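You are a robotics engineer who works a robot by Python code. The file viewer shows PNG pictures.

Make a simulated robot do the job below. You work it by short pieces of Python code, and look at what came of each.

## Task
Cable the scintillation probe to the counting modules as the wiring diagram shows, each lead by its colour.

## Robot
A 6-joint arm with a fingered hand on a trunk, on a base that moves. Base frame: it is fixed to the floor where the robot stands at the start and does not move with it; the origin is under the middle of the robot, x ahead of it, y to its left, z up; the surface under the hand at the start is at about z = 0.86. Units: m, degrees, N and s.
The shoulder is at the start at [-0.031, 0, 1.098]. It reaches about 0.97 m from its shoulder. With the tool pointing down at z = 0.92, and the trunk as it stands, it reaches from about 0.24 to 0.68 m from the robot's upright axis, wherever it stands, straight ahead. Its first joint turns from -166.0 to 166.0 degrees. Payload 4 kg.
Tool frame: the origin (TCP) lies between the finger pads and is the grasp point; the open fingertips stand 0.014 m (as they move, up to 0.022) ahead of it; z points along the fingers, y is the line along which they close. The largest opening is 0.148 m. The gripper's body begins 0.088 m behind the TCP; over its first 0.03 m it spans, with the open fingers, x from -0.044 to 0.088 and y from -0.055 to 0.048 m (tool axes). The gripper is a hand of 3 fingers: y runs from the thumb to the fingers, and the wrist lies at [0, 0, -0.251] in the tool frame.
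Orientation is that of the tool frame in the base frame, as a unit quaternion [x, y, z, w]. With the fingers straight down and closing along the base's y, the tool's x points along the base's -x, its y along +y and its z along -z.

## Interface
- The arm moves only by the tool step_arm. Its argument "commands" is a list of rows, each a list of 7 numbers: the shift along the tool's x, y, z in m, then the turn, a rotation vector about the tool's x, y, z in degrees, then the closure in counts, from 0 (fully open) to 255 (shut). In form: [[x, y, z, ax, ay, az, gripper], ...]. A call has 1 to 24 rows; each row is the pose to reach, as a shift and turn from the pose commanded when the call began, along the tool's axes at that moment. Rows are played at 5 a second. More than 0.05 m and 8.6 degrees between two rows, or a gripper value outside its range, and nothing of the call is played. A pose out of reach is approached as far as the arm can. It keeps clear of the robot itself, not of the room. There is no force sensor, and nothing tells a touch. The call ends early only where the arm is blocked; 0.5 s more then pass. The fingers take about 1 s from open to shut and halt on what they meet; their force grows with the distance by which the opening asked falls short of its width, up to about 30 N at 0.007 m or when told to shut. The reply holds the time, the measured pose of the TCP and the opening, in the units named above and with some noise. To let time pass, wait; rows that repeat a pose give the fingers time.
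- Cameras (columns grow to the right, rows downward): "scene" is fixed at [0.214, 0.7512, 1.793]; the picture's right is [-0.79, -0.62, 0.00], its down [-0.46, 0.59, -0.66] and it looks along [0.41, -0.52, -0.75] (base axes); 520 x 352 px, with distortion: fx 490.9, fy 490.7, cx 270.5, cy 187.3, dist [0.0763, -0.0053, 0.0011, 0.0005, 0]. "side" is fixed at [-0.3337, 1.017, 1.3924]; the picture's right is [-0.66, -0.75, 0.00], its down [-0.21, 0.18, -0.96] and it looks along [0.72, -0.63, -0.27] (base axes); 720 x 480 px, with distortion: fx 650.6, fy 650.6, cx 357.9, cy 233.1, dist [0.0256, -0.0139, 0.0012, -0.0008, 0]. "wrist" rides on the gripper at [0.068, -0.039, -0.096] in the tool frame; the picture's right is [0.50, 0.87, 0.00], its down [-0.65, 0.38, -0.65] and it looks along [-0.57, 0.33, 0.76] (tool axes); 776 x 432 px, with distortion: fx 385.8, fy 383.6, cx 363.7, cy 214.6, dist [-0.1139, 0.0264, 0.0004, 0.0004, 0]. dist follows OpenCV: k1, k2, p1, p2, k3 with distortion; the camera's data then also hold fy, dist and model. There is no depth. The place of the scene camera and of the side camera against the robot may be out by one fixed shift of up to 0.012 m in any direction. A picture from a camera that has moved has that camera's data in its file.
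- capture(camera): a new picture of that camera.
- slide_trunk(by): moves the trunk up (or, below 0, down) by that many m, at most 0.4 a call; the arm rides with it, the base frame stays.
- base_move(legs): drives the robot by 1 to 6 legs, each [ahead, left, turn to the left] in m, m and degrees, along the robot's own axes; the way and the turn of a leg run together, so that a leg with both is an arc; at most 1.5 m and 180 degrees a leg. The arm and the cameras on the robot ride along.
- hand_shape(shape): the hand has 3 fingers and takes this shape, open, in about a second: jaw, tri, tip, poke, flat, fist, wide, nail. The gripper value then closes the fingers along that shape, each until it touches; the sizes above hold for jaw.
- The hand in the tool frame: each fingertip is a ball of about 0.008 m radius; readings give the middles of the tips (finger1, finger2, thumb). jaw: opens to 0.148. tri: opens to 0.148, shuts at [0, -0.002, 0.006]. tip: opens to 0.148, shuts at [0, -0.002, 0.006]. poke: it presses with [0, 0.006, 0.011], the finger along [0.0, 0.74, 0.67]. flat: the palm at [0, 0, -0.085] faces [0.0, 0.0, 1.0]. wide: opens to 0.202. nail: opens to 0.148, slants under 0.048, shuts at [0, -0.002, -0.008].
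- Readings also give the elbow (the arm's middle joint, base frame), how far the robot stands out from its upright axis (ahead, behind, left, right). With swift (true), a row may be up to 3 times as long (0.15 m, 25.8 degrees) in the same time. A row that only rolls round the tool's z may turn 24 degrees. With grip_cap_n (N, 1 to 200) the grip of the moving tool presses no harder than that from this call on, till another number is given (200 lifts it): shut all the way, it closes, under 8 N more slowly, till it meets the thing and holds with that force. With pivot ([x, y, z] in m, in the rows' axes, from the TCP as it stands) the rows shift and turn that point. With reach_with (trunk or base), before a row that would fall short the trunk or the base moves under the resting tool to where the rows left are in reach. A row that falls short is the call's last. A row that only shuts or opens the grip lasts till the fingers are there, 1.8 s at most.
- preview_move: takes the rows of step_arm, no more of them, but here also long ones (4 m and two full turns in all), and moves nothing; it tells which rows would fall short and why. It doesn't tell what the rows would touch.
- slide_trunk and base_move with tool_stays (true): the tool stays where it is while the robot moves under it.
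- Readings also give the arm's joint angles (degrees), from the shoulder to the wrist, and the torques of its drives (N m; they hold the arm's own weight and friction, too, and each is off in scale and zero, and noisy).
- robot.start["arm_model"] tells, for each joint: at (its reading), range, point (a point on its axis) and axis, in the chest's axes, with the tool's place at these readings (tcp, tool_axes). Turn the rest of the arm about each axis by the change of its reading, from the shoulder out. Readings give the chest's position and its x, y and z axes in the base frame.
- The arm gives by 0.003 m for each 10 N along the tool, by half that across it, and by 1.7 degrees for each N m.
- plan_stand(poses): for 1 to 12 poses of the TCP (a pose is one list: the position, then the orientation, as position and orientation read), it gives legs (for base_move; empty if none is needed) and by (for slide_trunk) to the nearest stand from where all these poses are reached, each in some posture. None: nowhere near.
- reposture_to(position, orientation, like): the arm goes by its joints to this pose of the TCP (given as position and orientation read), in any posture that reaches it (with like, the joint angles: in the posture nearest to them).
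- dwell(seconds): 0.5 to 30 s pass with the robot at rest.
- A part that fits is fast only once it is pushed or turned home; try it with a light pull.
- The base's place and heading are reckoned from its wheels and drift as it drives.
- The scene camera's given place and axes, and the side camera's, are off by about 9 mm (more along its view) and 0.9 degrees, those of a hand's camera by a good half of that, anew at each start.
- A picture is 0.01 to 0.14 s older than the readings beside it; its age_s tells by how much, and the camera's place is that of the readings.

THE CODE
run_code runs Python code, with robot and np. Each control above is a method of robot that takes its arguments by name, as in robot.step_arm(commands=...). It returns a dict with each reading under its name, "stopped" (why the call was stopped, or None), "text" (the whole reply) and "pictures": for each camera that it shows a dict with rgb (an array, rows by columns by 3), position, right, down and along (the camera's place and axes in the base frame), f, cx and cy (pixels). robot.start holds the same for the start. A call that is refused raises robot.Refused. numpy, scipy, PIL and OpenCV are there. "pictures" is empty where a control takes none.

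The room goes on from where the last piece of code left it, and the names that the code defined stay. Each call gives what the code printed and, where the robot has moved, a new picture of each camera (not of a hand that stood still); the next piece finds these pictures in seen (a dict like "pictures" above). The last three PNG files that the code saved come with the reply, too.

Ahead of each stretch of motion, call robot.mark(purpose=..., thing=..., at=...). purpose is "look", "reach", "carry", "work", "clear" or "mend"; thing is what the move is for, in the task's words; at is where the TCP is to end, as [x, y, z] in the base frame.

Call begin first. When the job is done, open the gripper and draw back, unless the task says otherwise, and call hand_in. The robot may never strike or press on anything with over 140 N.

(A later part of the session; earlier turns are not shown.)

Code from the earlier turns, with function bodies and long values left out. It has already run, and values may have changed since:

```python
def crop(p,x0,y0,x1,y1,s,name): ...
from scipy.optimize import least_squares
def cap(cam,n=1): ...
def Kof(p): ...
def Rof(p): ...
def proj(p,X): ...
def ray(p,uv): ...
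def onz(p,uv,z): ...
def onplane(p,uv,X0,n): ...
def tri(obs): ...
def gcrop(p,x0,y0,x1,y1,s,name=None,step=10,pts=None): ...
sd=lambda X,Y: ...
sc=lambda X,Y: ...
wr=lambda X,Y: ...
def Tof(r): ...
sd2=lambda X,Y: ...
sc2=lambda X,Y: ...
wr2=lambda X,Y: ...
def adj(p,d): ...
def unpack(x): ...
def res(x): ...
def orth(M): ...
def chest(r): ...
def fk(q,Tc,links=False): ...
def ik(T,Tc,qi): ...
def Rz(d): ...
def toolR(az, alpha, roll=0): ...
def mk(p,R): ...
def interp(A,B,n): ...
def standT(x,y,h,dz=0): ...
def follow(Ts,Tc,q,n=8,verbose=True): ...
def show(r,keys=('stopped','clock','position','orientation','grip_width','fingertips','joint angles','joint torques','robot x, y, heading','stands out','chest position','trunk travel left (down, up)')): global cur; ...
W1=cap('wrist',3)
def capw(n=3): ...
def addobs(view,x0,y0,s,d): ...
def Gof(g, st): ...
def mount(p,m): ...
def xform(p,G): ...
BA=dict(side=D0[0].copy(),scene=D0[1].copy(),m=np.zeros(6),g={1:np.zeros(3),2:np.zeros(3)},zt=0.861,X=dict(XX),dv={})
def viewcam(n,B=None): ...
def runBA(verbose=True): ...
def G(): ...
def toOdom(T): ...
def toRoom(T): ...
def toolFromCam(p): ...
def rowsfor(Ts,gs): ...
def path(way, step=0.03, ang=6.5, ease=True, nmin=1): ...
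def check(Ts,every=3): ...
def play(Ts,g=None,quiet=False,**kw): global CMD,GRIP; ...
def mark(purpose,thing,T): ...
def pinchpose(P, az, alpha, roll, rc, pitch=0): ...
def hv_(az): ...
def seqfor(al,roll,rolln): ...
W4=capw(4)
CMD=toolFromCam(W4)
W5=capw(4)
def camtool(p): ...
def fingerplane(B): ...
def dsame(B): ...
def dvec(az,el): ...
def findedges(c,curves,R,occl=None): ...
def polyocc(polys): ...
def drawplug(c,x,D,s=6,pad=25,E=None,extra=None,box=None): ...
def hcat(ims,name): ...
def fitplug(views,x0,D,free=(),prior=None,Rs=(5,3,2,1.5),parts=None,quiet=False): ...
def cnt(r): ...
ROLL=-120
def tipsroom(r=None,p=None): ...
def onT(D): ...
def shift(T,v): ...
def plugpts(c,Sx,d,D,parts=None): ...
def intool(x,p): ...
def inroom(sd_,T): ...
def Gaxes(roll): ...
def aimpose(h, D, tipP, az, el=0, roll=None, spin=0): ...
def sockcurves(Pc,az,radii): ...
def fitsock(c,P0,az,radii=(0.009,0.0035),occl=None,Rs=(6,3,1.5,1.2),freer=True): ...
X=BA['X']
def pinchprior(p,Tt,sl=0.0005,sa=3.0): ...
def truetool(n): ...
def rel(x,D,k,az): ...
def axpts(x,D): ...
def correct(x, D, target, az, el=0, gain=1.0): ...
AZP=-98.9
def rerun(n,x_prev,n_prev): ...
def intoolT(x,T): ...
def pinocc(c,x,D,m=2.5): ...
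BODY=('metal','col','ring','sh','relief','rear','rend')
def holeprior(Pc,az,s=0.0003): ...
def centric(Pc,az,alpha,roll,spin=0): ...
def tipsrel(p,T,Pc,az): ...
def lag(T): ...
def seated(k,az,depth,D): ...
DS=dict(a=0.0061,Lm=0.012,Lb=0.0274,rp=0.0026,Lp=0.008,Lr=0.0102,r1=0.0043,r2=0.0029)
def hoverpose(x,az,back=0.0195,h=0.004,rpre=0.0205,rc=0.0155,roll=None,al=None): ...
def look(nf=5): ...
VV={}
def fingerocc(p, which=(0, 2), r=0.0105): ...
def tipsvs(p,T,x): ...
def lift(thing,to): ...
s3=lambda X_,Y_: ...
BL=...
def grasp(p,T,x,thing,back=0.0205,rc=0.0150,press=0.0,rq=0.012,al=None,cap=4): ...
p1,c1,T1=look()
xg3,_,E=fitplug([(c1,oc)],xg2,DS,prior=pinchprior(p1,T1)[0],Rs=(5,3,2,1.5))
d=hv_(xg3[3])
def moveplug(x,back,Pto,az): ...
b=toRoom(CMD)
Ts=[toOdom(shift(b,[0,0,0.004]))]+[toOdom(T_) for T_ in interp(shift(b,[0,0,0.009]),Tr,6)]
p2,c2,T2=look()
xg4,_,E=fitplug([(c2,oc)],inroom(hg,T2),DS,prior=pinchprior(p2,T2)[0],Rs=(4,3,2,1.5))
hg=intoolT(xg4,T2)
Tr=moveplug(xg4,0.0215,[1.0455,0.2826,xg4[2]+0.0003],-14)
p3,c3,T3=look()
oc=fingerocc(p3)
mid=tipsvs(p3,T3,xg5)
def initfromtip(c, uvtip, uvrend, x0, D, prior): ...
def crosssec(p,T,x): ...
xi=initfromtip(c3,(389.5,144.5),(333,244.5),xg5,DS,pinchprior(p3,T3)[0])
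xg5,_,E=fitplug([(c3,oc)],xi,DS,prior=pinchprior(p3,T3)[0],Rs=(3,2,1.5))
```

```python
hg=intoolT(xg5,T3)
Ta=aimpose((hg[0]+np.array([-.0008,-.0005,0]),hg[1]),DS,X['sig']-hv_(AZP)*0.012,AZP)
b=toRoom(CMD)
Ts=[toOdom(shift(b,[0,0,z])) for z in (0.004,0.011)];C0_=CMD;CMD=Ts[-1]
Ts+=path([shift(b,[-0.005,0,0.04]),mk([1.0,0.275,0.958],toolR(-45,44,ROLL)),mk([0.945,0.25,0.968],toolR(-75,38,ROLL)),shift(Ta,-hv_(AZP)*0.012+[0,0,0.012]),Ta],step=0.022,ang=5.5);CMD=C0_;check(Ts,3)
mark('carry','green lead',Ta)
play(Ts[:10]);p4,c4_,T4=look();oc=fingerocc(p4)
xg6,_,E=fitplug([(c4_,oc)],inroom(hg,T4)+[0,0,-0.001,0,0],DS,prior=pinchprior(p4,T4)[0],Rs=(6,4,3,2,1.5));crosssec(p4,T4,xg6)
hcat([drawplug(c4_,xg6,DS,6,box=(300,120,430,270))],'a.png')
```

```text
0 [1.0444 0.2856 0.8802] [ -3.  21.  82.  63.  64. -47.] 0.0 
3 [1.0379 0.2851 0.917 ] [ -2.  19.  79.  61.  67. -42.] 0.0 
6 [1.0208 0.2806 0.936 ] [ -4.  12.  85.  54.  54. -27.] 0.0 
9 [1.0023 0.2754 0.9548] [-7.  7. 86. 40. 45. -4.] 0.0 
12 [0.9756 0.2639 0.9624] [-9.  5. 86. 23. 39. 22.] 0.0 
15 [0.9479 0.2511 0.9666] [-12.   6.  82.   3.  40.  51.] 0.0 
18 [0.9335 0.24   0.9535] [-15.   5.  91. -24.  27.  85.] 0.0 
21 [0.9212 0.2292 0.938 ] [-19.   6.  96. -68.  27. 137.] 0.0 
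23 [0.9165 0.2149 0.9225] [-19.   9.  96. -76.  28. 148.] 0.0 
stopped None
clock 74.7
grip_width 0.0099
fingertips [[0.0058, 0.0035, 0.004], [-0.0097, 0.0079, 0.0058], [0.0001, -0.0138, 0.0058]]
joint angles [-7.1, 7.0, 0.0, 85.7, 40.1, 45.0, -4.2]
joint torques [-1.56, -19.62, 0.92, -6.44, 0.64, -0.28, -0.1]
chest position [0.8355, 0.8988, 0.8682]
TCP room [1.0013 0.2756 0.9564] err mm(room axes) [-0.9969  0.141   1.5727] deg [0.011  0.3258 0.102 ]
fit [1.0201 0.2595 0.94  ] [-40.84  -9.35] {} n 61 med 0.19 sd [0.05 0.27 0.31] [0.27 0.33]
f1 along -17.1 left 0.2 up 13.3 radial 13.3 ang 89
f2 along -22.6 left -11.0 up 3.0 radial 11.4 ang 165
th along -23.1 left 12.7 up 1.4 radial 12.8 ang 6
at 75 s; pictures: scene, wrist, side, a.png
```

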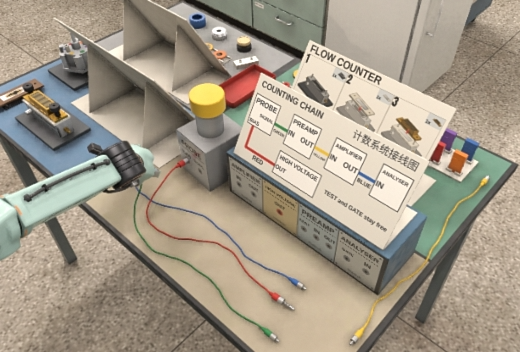

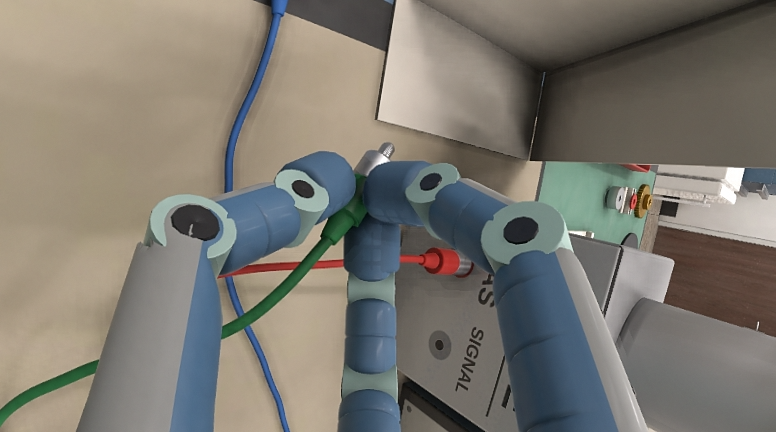

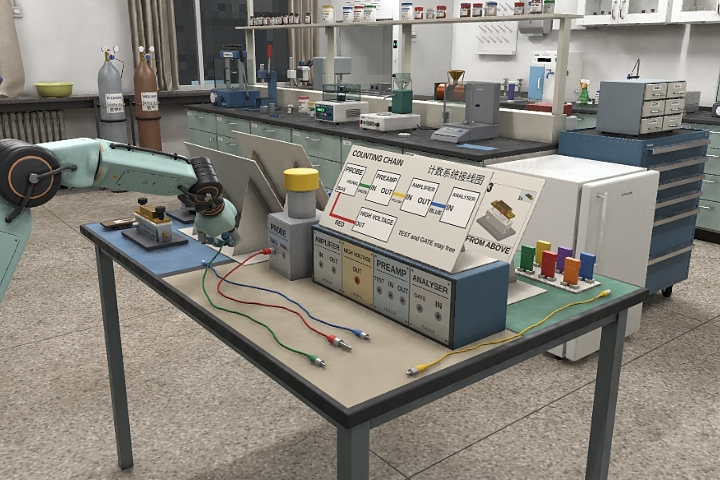

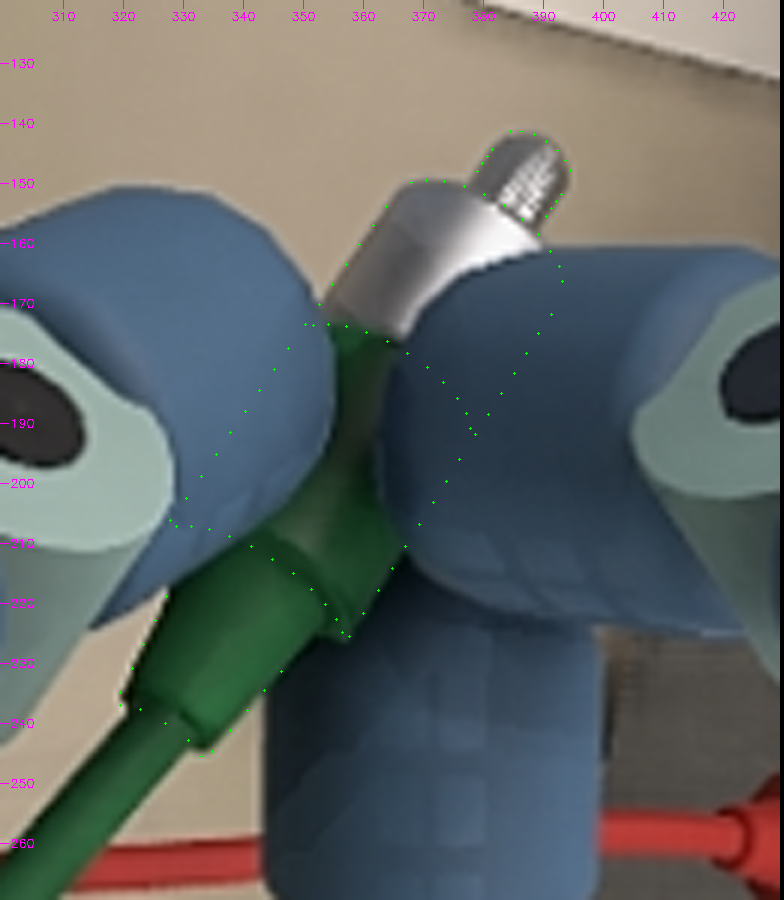

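```python
hg=intoolT(xg6,T4)
Ta=aimpose(hg,DS,X['sig']-hv_(AZP)*0.011,AZP)
Ts=path([mk([0.945,0.25,0.968],toolR(-75,38,ROLL)),shift(Ta,-hv_(AZP)*0.012+[0,0,0.012]),Ta],step=0.022,ang=5.5)
play(Ts)
def atsocket(h,D,k,az,parts=None,Rs=(5,4,3,2,1.5),box=(300,100,440,265),name='a.png',x0=None,nf=8):
    p,c,T=look(nf);oc=fingerocc(p)
    x,_,E=fitplug([(c,oc)],inroom(h,T) if x0 is None else x0,D,prior=pinchprior(p,T)[0],Rs=Rs,parts=parts);crosssec(p,T,x)
    po=pinocc(c,x,D)
    Pc,uv,xx,m=fitsock(c,X[k],az,radii=(0.009,0.0035 if D['Lp']>0.02 else 0.0031),occl=lambda q:po(q)|oc(q));print('socket',uv,xx*1000,m);rel(x,D,Pc,az)
    if name: hcat([drawplug(c,x,D,7,box=box,extra=[uv])],name)
    return p,c,T,x,Pc
p5,c5_,T5,xg7,Pc=atsocket(hg,DS,'sig',AZP)
```

```text
stopped None
clock 77.9
grip_width 0.0099
fingertips [[0.0058, 0.0035, 0.004], [-0.0098, 0.009, 0.0049], [0.0001, -0.0138, 0.0058]]
joint angles [-17.7, 9.3, 0.0, 93.8, -67.7, 25.9, 138.0]
joint torques [-2.57, -18.58, 1.02, -6.35, -0.24, -0.25, -0.05]
chest position [0.8354, 0.8989, 0.8682]
TCP room [0.9162 0.2122 0.9252] err mm(room axes) [ 0.089  -1.8033  1.1729] deg [-0.1491  0.1151  0.1889]
fit [0.9116 0.1884 0.9128] [-98.94   0.04] {} n 59 med 0.11 sd [0.24 0.2  0.28] [0.27 0.34]
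f1 along -17.8 left 1.3 up 14.5 radial 14.6 ang 85
f2 along -23.7 left -11.0 up 5.2 radial 12.2 ang 155
th along -23.7 left 13.7 up 2.4 radial 13.9 ang 10
socket [401.4126 129.9331] [0.5283 0.5871 9.0153 3.0946] 0.14264793201443934
tip rel socket mm: depth -9.34 lateral(left+) -0.28 up -1.67 | yaw -0.04 pitch 0.04
at 78 s; pictures: scene, wrist, side, a.png
```

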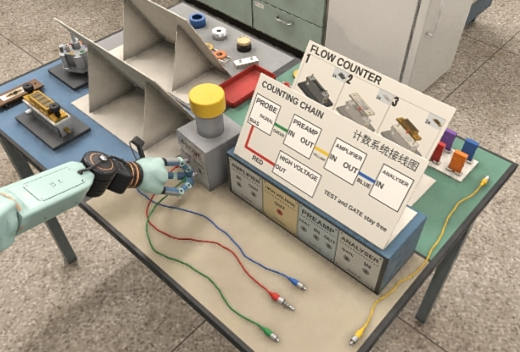

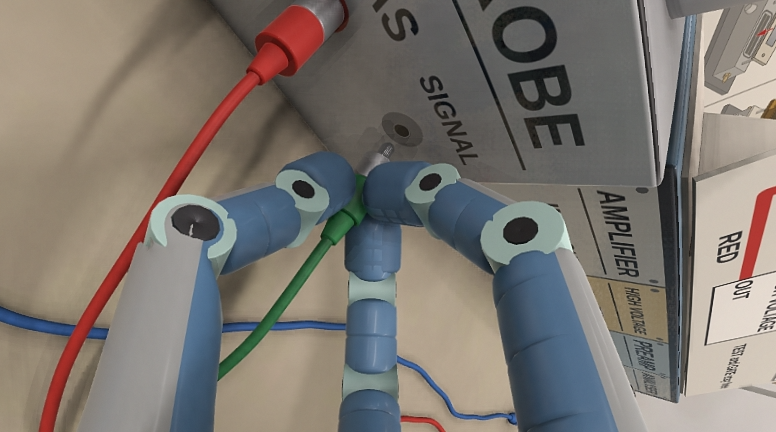

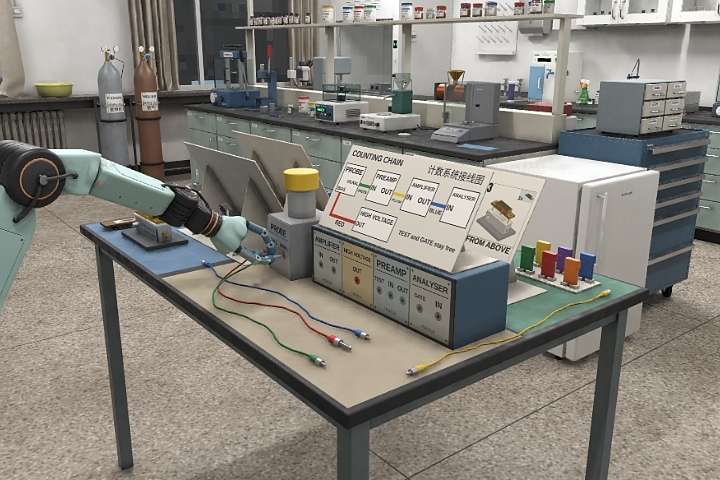

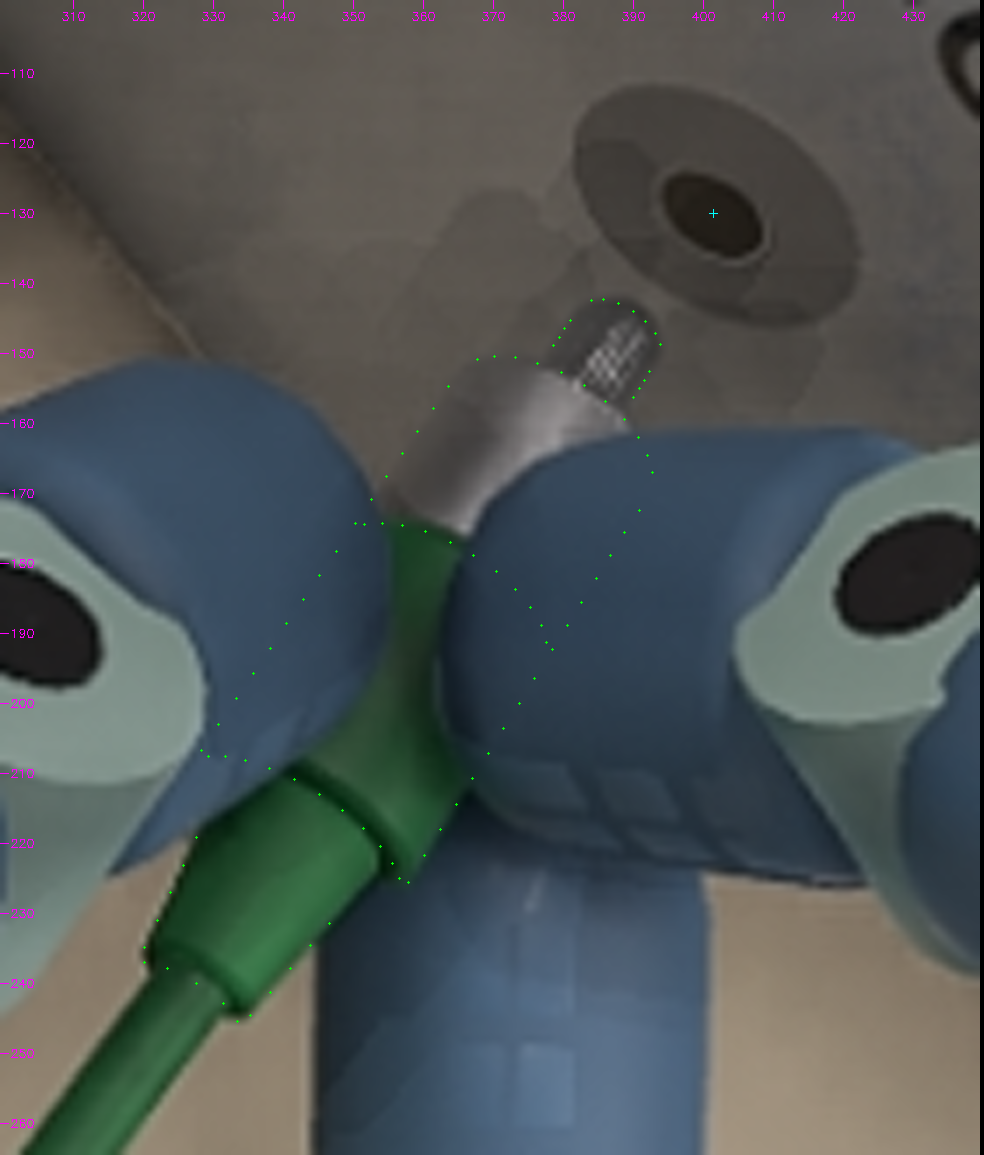

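```python
def pinchfix(p,c,T,x,frac=0.5):
    # slide the fit along the line of sight toward the middle of the pinch
    pr,mid,u=pinchprior(p,T);e=pr(x)[0]*0.0005;v=x[:3]-c['position'];v/=np.linalg.norm(v);y=x.copy();y[:3]-=frac*v*e/(v@u);return y
xg8=pinchfix(p5,c5_,T5,xg7);rel(xg8,DS,Pc,AZP)
n=hv_(AZP);u=np.array([-n[1],n[0],0])
Ts=[toOdom(correct(xg8,DS,Pc+n*s,AZP)) for s in (-0.006,-0.003,-0.0005,0.002,0.0045,0.0065)]
mark('work','green lead',toRoom(Ts[-1]));hg=intoolT(xg7,T5)
play(Ts);p6,c6_,T6=look(6);oc=fingerocc(p6);lag(T6)
xg9,_,E=fitplug([(c6_,oc)],inroom(hg,T6),DS,prior=pinchprior(p6,T6)[0],Rs=(5,4,3,2,1.5),parts=BODY);crosssec(p6,T6,xg9);rel(xg9,DS,Pc,AZP)
hcat([drawplug(c6_,xg9,DS,6,box=(300,110,440,265),extra=proj(c6_,[Pc])),gcrop(c6_,300,110,440,265,6)],'a.png')
```

```text
tip rel socket mm: depth -9.89 lateral(left+) 0.26 up -0.95 | yaw -0.04 pitch 0.04
stopped None
clock 79.6
grip_width 0.007
fingertips [[0.0103, 0.0064, 0.0068], [-0.0098, 0.006, 0.0055], [0.001, -0.013, 0.0065]]
joint angles [-16.9, 11.3, 0.0, 90.5, -64.7, 25.6, 134.4]
joint torques [-2.1, -20.14, 1.11, -6.84, -0.13, -0.21, -0.11]
chest position [0.8355, 0.8989, 0.8682]
TCP room [0.9139 0.1973 0.9252] err mm(room axes) [ 0.5756 -0.5899  0.1978] deg [-0.0629  0.2398  0.1174]
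lag mm n,u,z [ 0.26  1.51 -0.31]
fit [0.9093 0.1738 0.9138] [-104.93   -7.02] {} n 24 med 0.16 sd [0.39 0.34 0.42] [0.5  0.55]
f1 along -13.6 left -0.3 up 15.3 radial 15.3 ang 91
f2 along -22.4 left -10.7 up 0.5 radial 10.7 ang 177
th along -23.1 left 11.1 up -0.3 radial 11.2 ang -1
tip rel socket mm: depth 5.38 lateral(left+) -1.18 up -1.64 | yaw -6.03 pitch -7.02
at 80 s; pictures: scene, wrist, side, a.png
```

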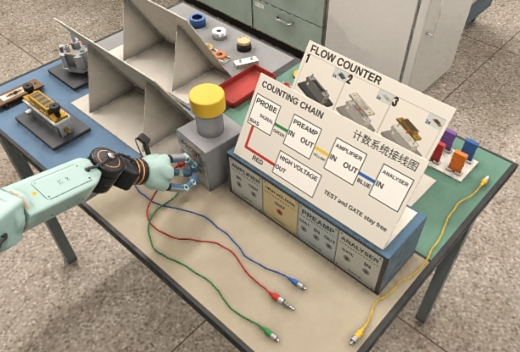

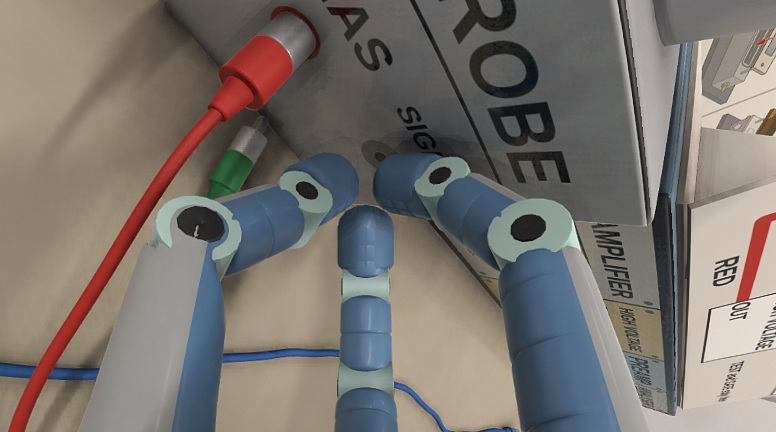

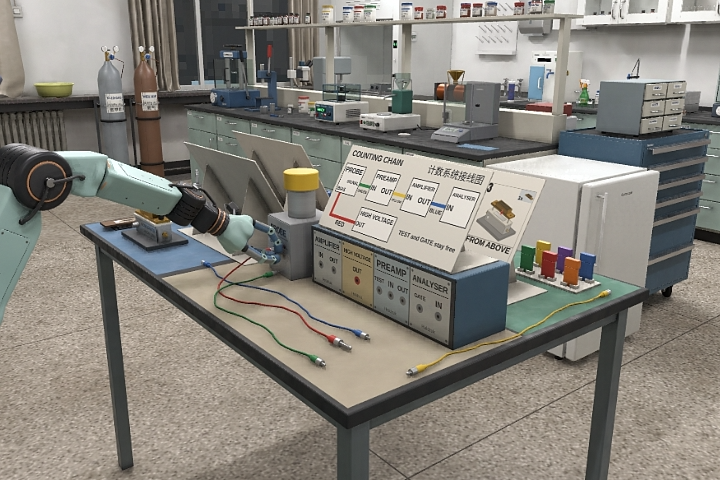

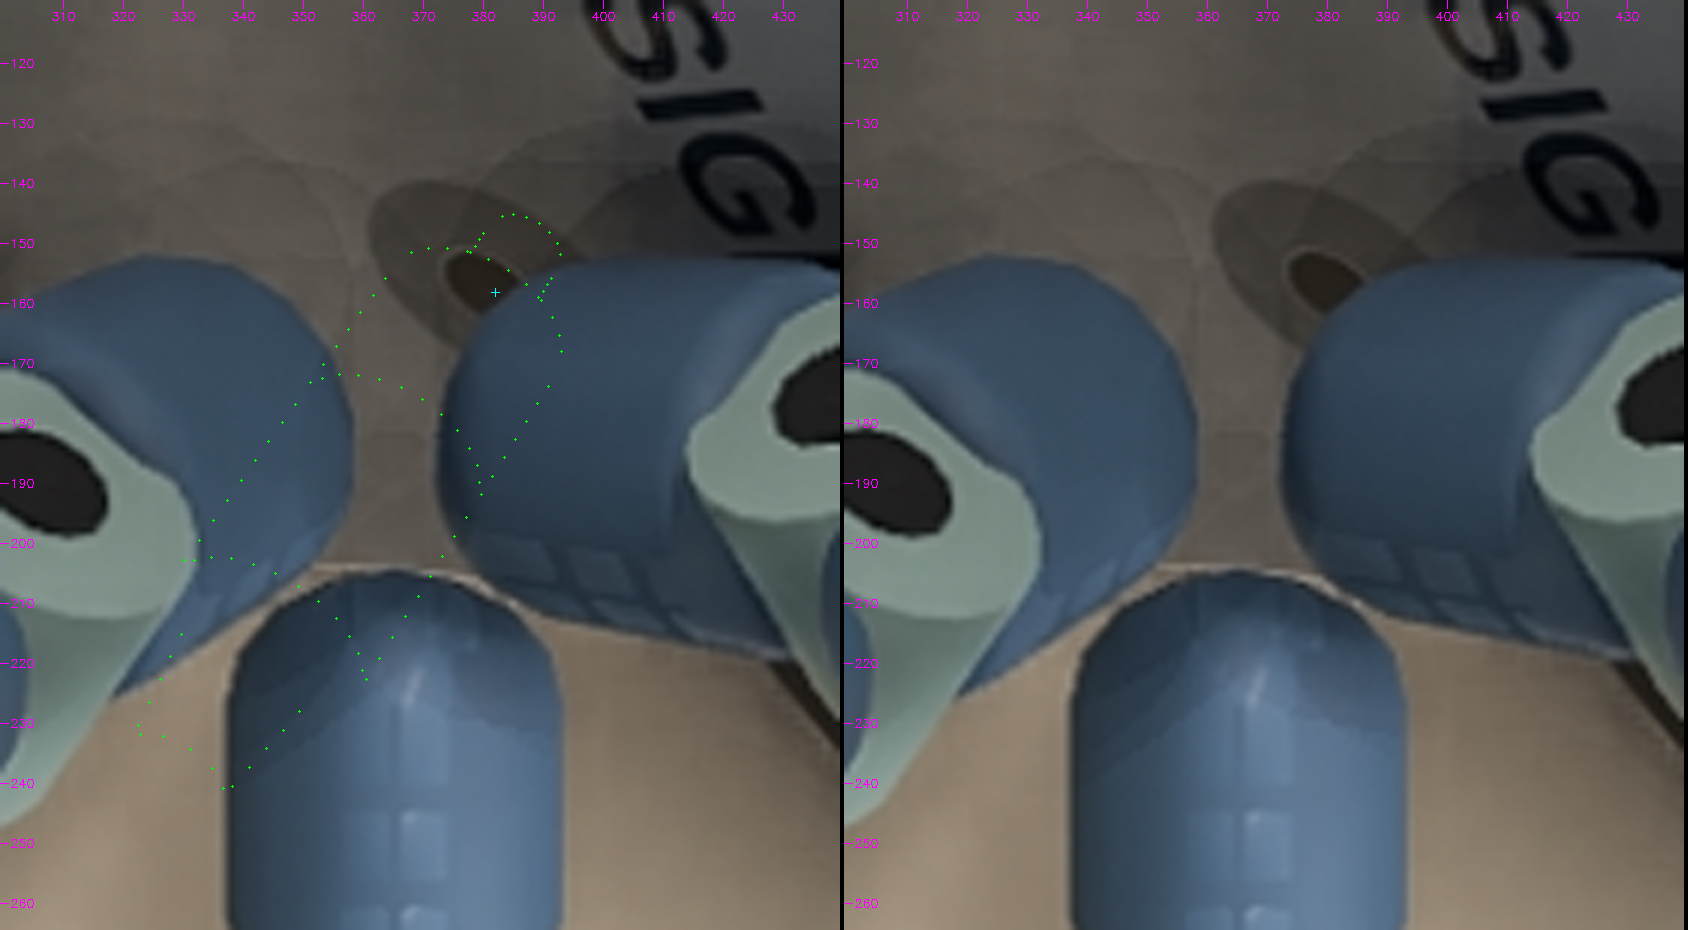

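```python
def vcam(nm):
    v=VV[nm];return xform(mount(v['p'],BA['m']),Gof(BA['g'][v['st']],v['st']))
print(list(VV))
e0,e1=np.array([1.0104,0.4036,0.86]),np.array([0.7563,0.4179,0.86])
L=[e0+(e1-e0)*t for t in np.linspace(-0.8,1,19)]
gcrop(W4,330,170,560,300,6,'a.png',pts=proj(viewcam('w4'),L))
gcrop(vcam('w31'),40,0,380,300,4,'b.png',pts=proj(vcam('w31'),L),step=20)
gcrop(W5,100,0,460,110,4,'c.png',pts=proj(viewcam('w5'),L),step=20)
```

```text
['w31', 'w32', 'w33', 'w34', 'w35', 'w36', 'w37', 'w38', 'w39', 'w40', 'w41', 'w42']
at 80 s; pictures: a.png, b.png, c.png
```

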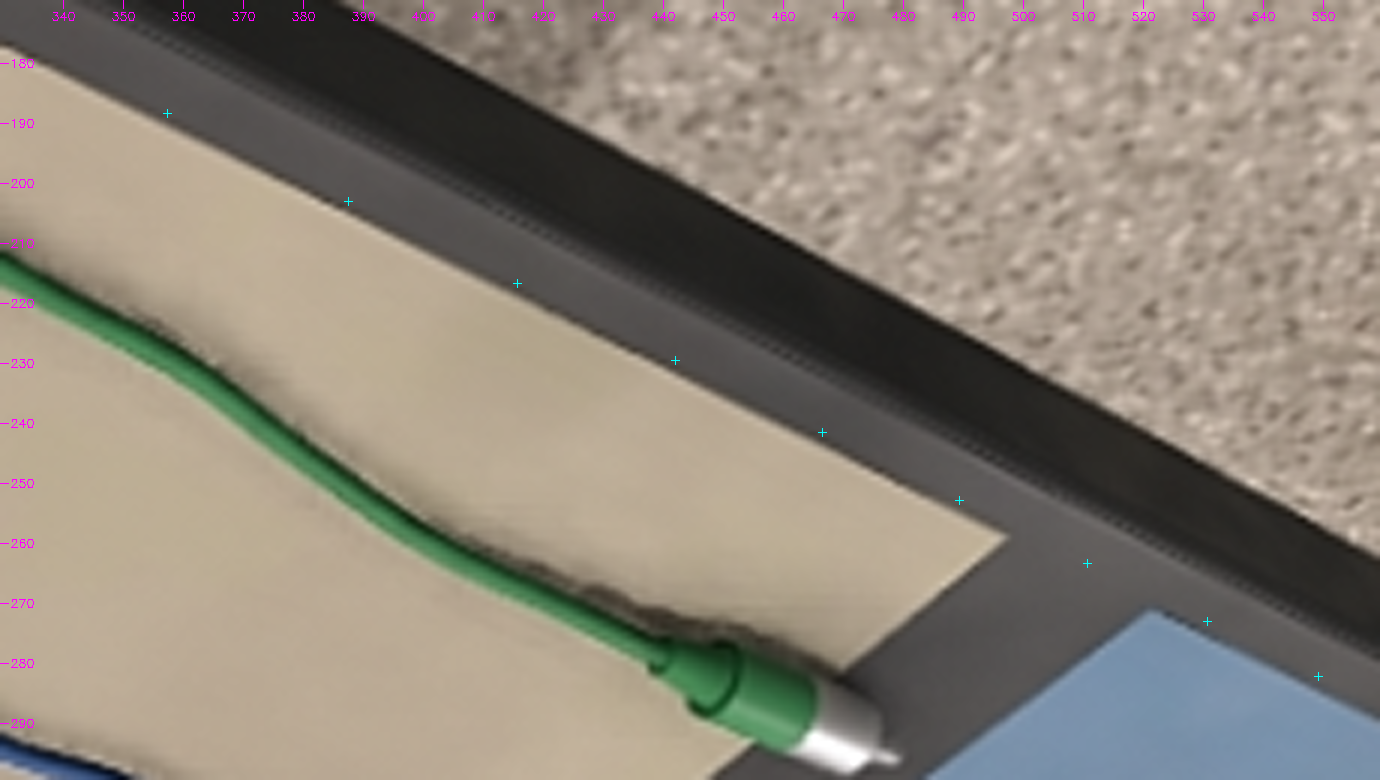

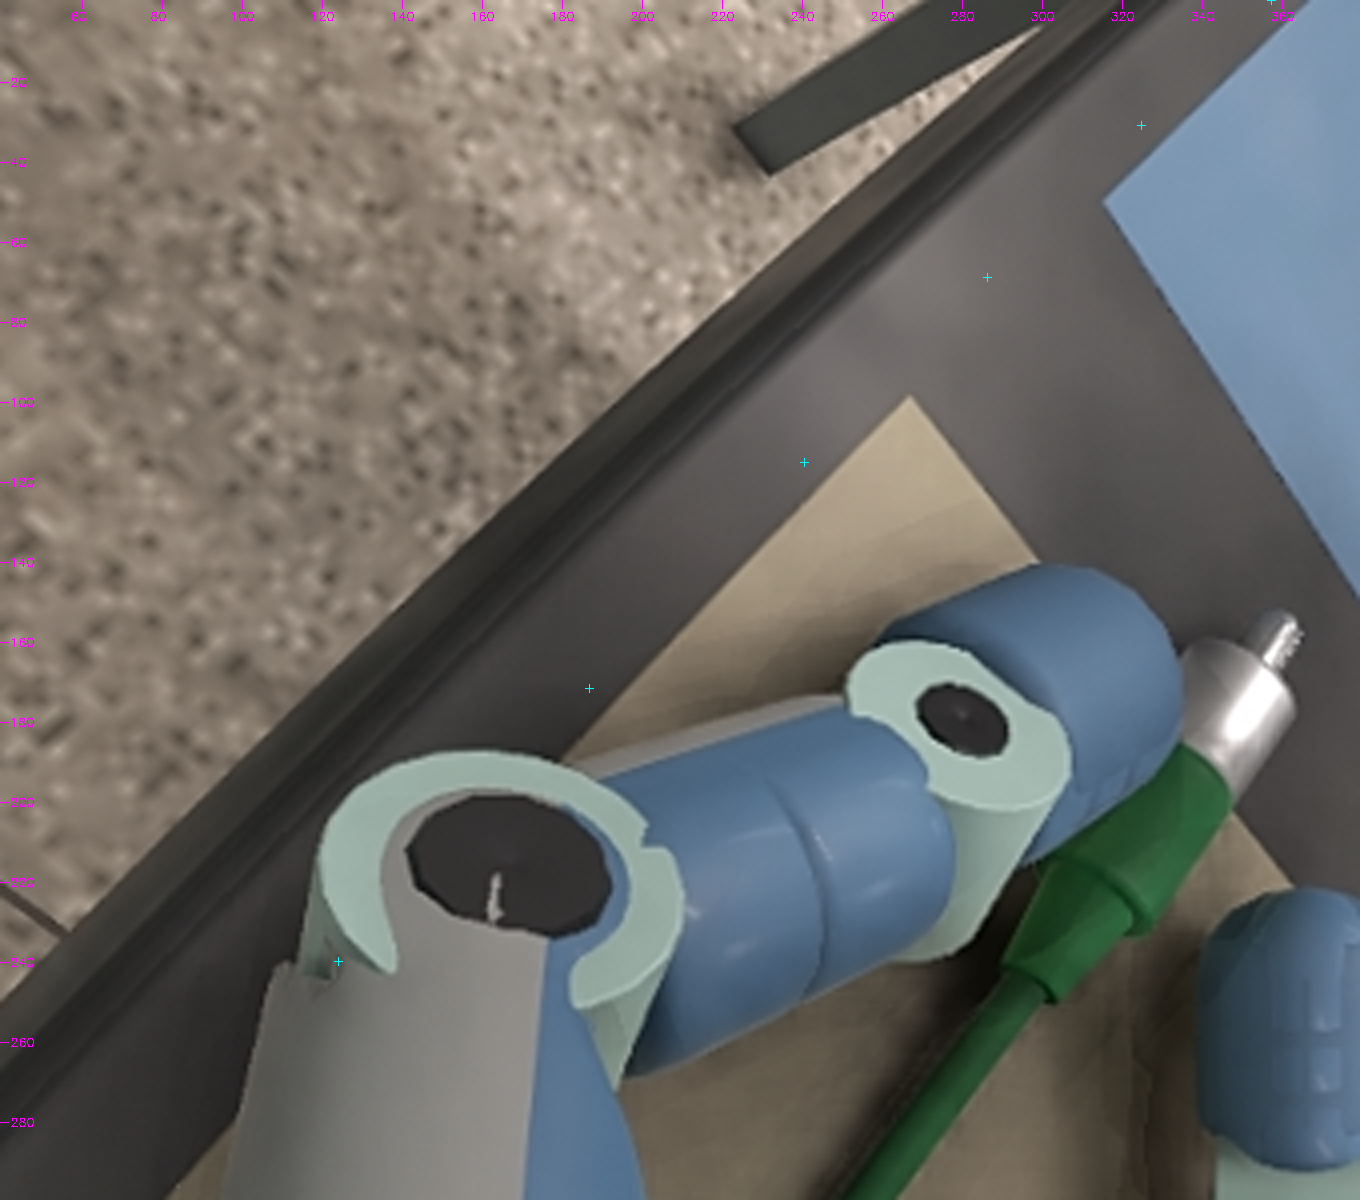

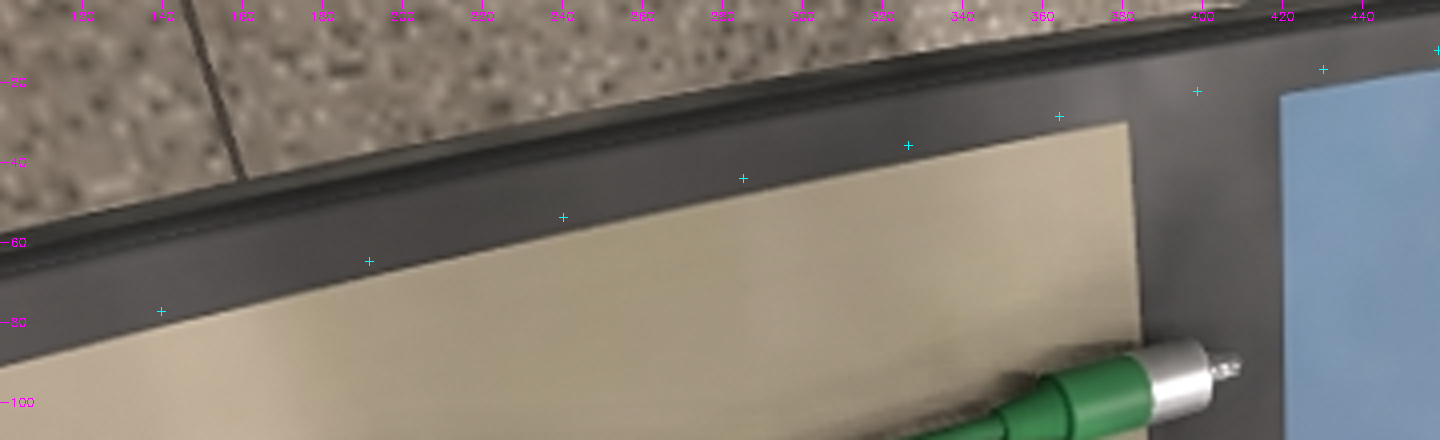

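```python
c4=viewcam('w4');c31=vcam('w31');c5=viewcam('w5')
f=lambda c,x0,y0,s,L:[onz(c,(x0+X_/s-.5,y0+Y_/s-.5),0.8597)[:2] for X_,Y_ in L]
print('w4 top end',f(c4,330,170,6,[(200,62),(700,312),(1200,563)]));print('w4 dark',f(c4,330,170,6,[(200,38),(700,292),(1200,547)]));print('w4 mat',f(c4,330,170,6,[(200,140),(700,388),(1005,538)]))
print('w31 top end',f(c31,40,0,4,[(1150,22),(700,398),(100,1010)]),'mat',f(c31,40,0,4,[(910,396),(580,735)]))
print('w5 top end',f(c5,100,0,4,[(100,258),(700,125),(1300,32)]),'mat',f(c5,100,0,4,[(100,340),(700,200),(1127,122)]))
c1v=viewcam('w1');print('w1 mat',[onz(c1v,q,0.8597)[:2] for q in [(211,4),(262,125),(324,328)]])
gcrop(W1,180,0,340,200,5,'b.png')
c=c6_;oc=fingerocc(p6)
xi=initfromtip(c,(262,119),(214,196),np.array([0.91,0.19,0.866,-99,0]),DS,lambda x:[(x[2]-0.8656)/1e-4,x[4]/0.1]);print(xi)
onS=lambda x:[(x[2]-0.8655)/0.0002,x[4]/0.2]
xg,_,E=fitplug([(c,polyocc([[(150,197),(230,197),(245,190),(245,260),(150,260)],[(205,110),(220,105),(225,120),(190,175),(175,175)]]))],xi,DS,prior=onS,Rs=(4,3,2,1.5));rel(xg,DS,'sig',AZP)
hcat([drawplug(c,xg,DS,7,box=(180,95,300,215))],'a.png')
```

```text
w4 top end [array([0.9595, 0.4146]), array([1.0338, 0.4104]), array([1.1271, 0.4054])]
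w4 dark [array([0.9579, 0.4176]), array([1.0317, 0.4132]), array([1.1246, 0.4079])]
w4 mat [array([0.9649, 0.4046]), array([1.0419, 0.3995]), array([1.0979, 0.3961])]
w31 top end [array([1.1465, 0.4024]), array([1.084 , 0.4085]), array([1.0255, 0.4116])] mat [array([1.0983, 0.3962]), array([1.0582, 0.399 ])]
w5 top end [array([0.9556, 0.4143]), array([1.0317, 0.4103]), array([1.1332, 0.403 ])] mat [array([0.9517, 0.4054]), array([1.0292, 0.4009]), array([1.0986, 0.3959])]
w1 mat [array([0.4704, 0.4325]), array([0.6248, 0.4255]), array([1.1014, 0.3467])]
[  0.937    0.1729   0.8655 -91.6802  -0.0332]
fit [0.9366 0.1727 0.8655] [-90.85  -0.09] {} n 54 med 0.24 sd [0.1  0.12 0.19] [0.2 0.2]
tip rel socket mm: depth 2.29 lateral(left+) 28.51 up -48.36 | yaw 8.05 pitch -0.09
at 80 s; pictures: b.png, a.png
```

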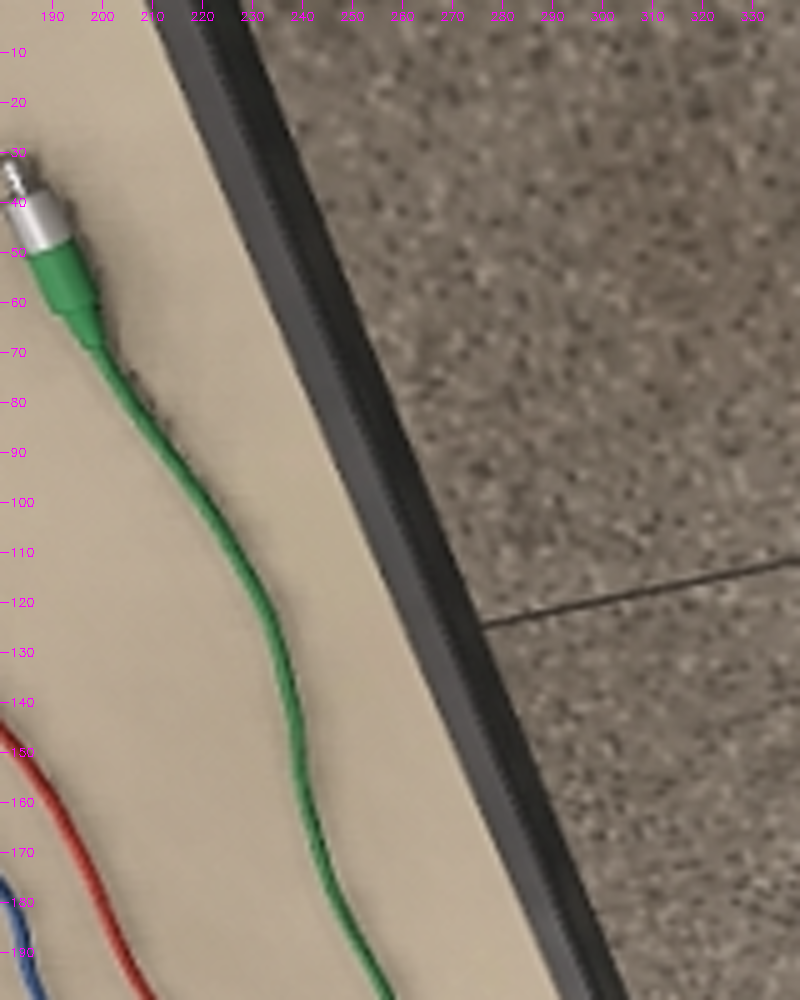

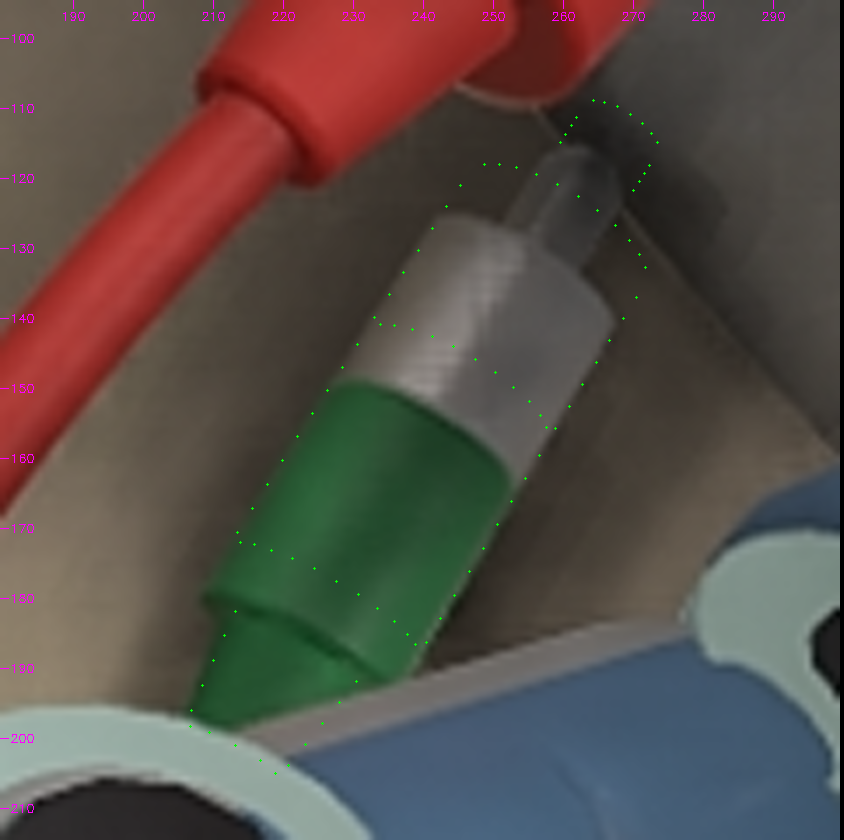

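```python
xg,_,E=fitplug([(c,polyocc([[(150,197),(230,197),(245,190),(245,260),(150,260)],[(205,110),(220,105),(225,120),(190,175),(175,175)]]))],xg+[0,0.0045,0,0,0],DS,prior=onS,Rs=(3,2,1.5));rel(xg,DS,'sig',AZP)
AL=56
Th=hoverpose(xg,xg[3]-2,h=0.006,back=0.0205,rpre=0.0187)
b=toRoom(CMD)
way=[shift(b,-n*0.012+[0.003,0,-0.008]),mk(Th[:3,3]+[-0.011,0.008,0.014],Th[:3,:3]),shift(Th,[0,0.002,0.008]),Th]
Ts=path(way,step=0.009,ang=4);check(Ts,2)
mark('mend','green lead',Th)
play(Ts,cnt(0.0187));p,c,T=look();oc=fingerocc(p)
xg2,_,E=fitplug([(c,oc)],xg,DS,prior=onS,Rs=(5,4,3,2,1.5));tipsvs(p,T,xg2)
hcat([drawplug(c,xg2,DS,6,box=(280,130,440,290))],'a.png')
```

```text
fit [0.9369 0.1766 0.8656] [-89.82   0.02] {} n 83 med 0.11 sd [0.08 0.08 0.17] [0.15 0.18]
tip rel socket mm: depth -1.67 lateral(left+) 28.31 up -48.30 | yaw 9.08 pitch 0.02
0 [0.9147 0.2011 0.9228] [-17.  11.  92. -66.  26. 136.] 0.0 
2 [0.9203 0.2086 0.9123] [-17.  10.  95. -71.  22. 140.] 0.0 
4 [0.9269 0.2052 0.8991] [-15.  10.  98. -79.  14. 144.] 0.0 
6 [0.9369 0.1987 0.8896] [-16.  12.  97. -82.  15. 148.] 0.0 
7 [0.9369 0.1977 0.8856] [-16.  12.  97. -84.  15. 150.] 0.0 
stopped None
clock 81.5
grip_width 0.0208
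fingertips [[0.0164, 0.0084, 0.006], [-0.0163, 0.0087, 0.0057], [-0.0003, -0.0189, 0.0063]]
joint angles [-15.8, 12.6, 0.0, 96.1, -83.5, 15.2, 149.0]
joint torques [-2.09, -19.5, 1.0, -6.42, 0.0, -0.17, -0.12]
chest position [0.8354, 0.8989, 0.8682]
TCP room [0.9371 0.1972 0.8865] err mm(room axes) [ 0.2871 -0.5786  0.8933] deg [-0.288  -0.0269  0.2595]
fit [0.9367 0.1772 0.8654] [-90.19  -0.09] {} n 67 med 0.19 sd [0.12 0.11 0.15] [0.17 0.18]
pinch along -21.2 lat 1.5 height over contact 6.4 (each [6.5 6.3]) spread 31.9
at 82 s; pictures: scene, wrist, side, a.png
```

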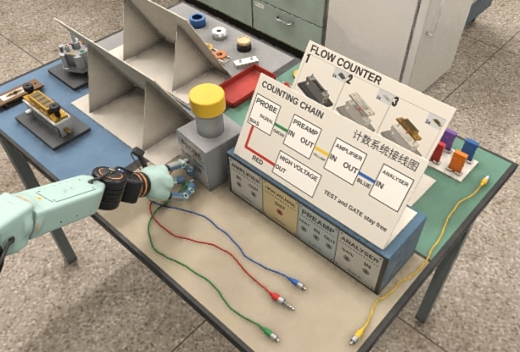

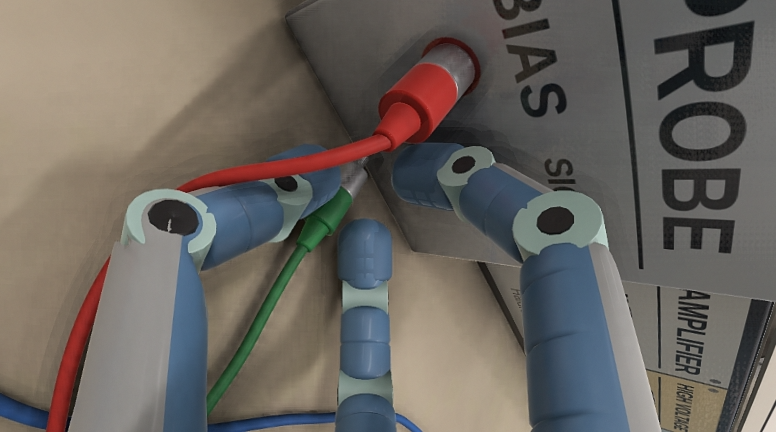

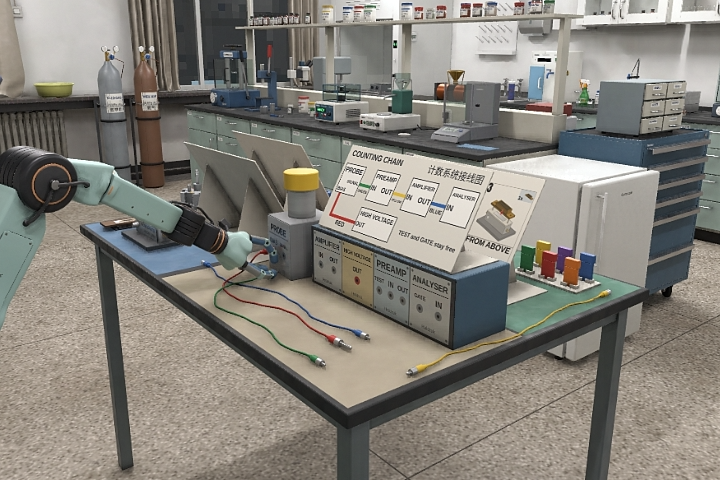

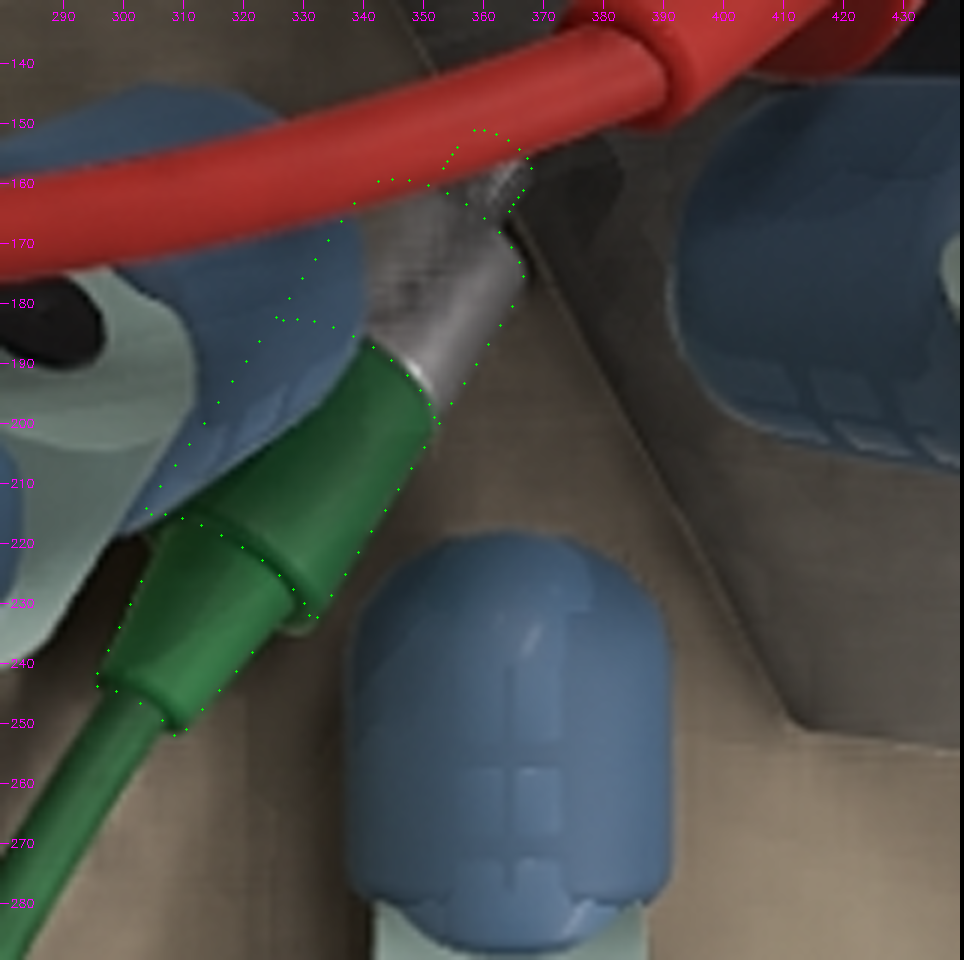

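```python
grasp(p,T,xg2,'green lead',back=0.0195,rq=0.0125)
p1,c1,T1=look();oc=fingerocc(p1)
xg3,_,E=fitplug([(c1,oc)],xg2,DS,prior=pinchprior(p1,T1)[0],Rs=(5,3,2,1.5));crosssec(p1,T1,xg3);hg=intoolT(xg3,T1)
hcat([drawplug(c1,xg3,DS,6,box=(280,130,440,290))],'a.png')
# the probe's top right edge, from the close views
n=hv_(AZP);u=np.array([-n[1],n[0],0]);Cp=(X['bias']+X['sig'])/2
print('half widths',(X['probeBL']-Cp)@u,(X['probeBR']-Cp)@u,(X['probeTR']-Cp)@u,X['probeTR'][2])
def pe(w,h,L): return [Cp*[1,1,0]-u*w+n*t+[0,0,h] for t in L]
ims=[]
for nm,box in (('w2',(180,255,230,320)),('w1',(140,320,190,360)),('w13',(645,205,700,260)),('w14',(640,240,695,290))):
    cc=viewcam(nm);ims.append(gcrop(cc,*box,8,pts=proj(cc,pe(0.059,0.9965,[0,0.01,0.02,0.03,0.04,0.06]))))
hcat(ims,'b.png')
```

```text
pinch along -21.2 lat 1.5 height over contact 6.4 (each [6.5 6.3]) spread 31.9
move [-1.4741 -0.7349 -7.7903]
stopped None
clock 83.5
grip_width 0.0125
fingertips [[0.0087, 0.0054, 0.0041], [-0.01, 0.0083, 0.0071], [0.0003, -0.0137, 0.0056]]
joint angles [-15.6, 13.3, 0.0, 96.6, -87.8, 14.9, 153.4]
joint torques [-1.69, -19.59, 1.05, -6.27, -0.06, 0.17, -0.09]
chest position [0.8355, 0.8989, 0.8682]
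TCP room [0.9358 0.1957 0.8782] err mm(room axes) [ 0.4354 -1.3142  0.3837] deg [-0.2648  0.1982  0.3297]
fit [0.9377 0.1759 0.8668] [-86.34   2.3 ] {} n 51 med 0.19 sd [0.19 0.21 0.25] [0.35 0.45]
f1 along -11.2 left -0.4 up 17.8 radial 17.8 ang 91
f2 along -18.6 left -11.6 up 4.1 radial 12.3 ang 160
th along -18.6 left 12.7 up 3.3 radial 13.2 ang 14
half widths 0.058892636682578985 -0.05913007728285507 -0.05812708297092132 0.9971656324247749
at 83 s; pictures: scene, wrist, side, a.png, b.png
```

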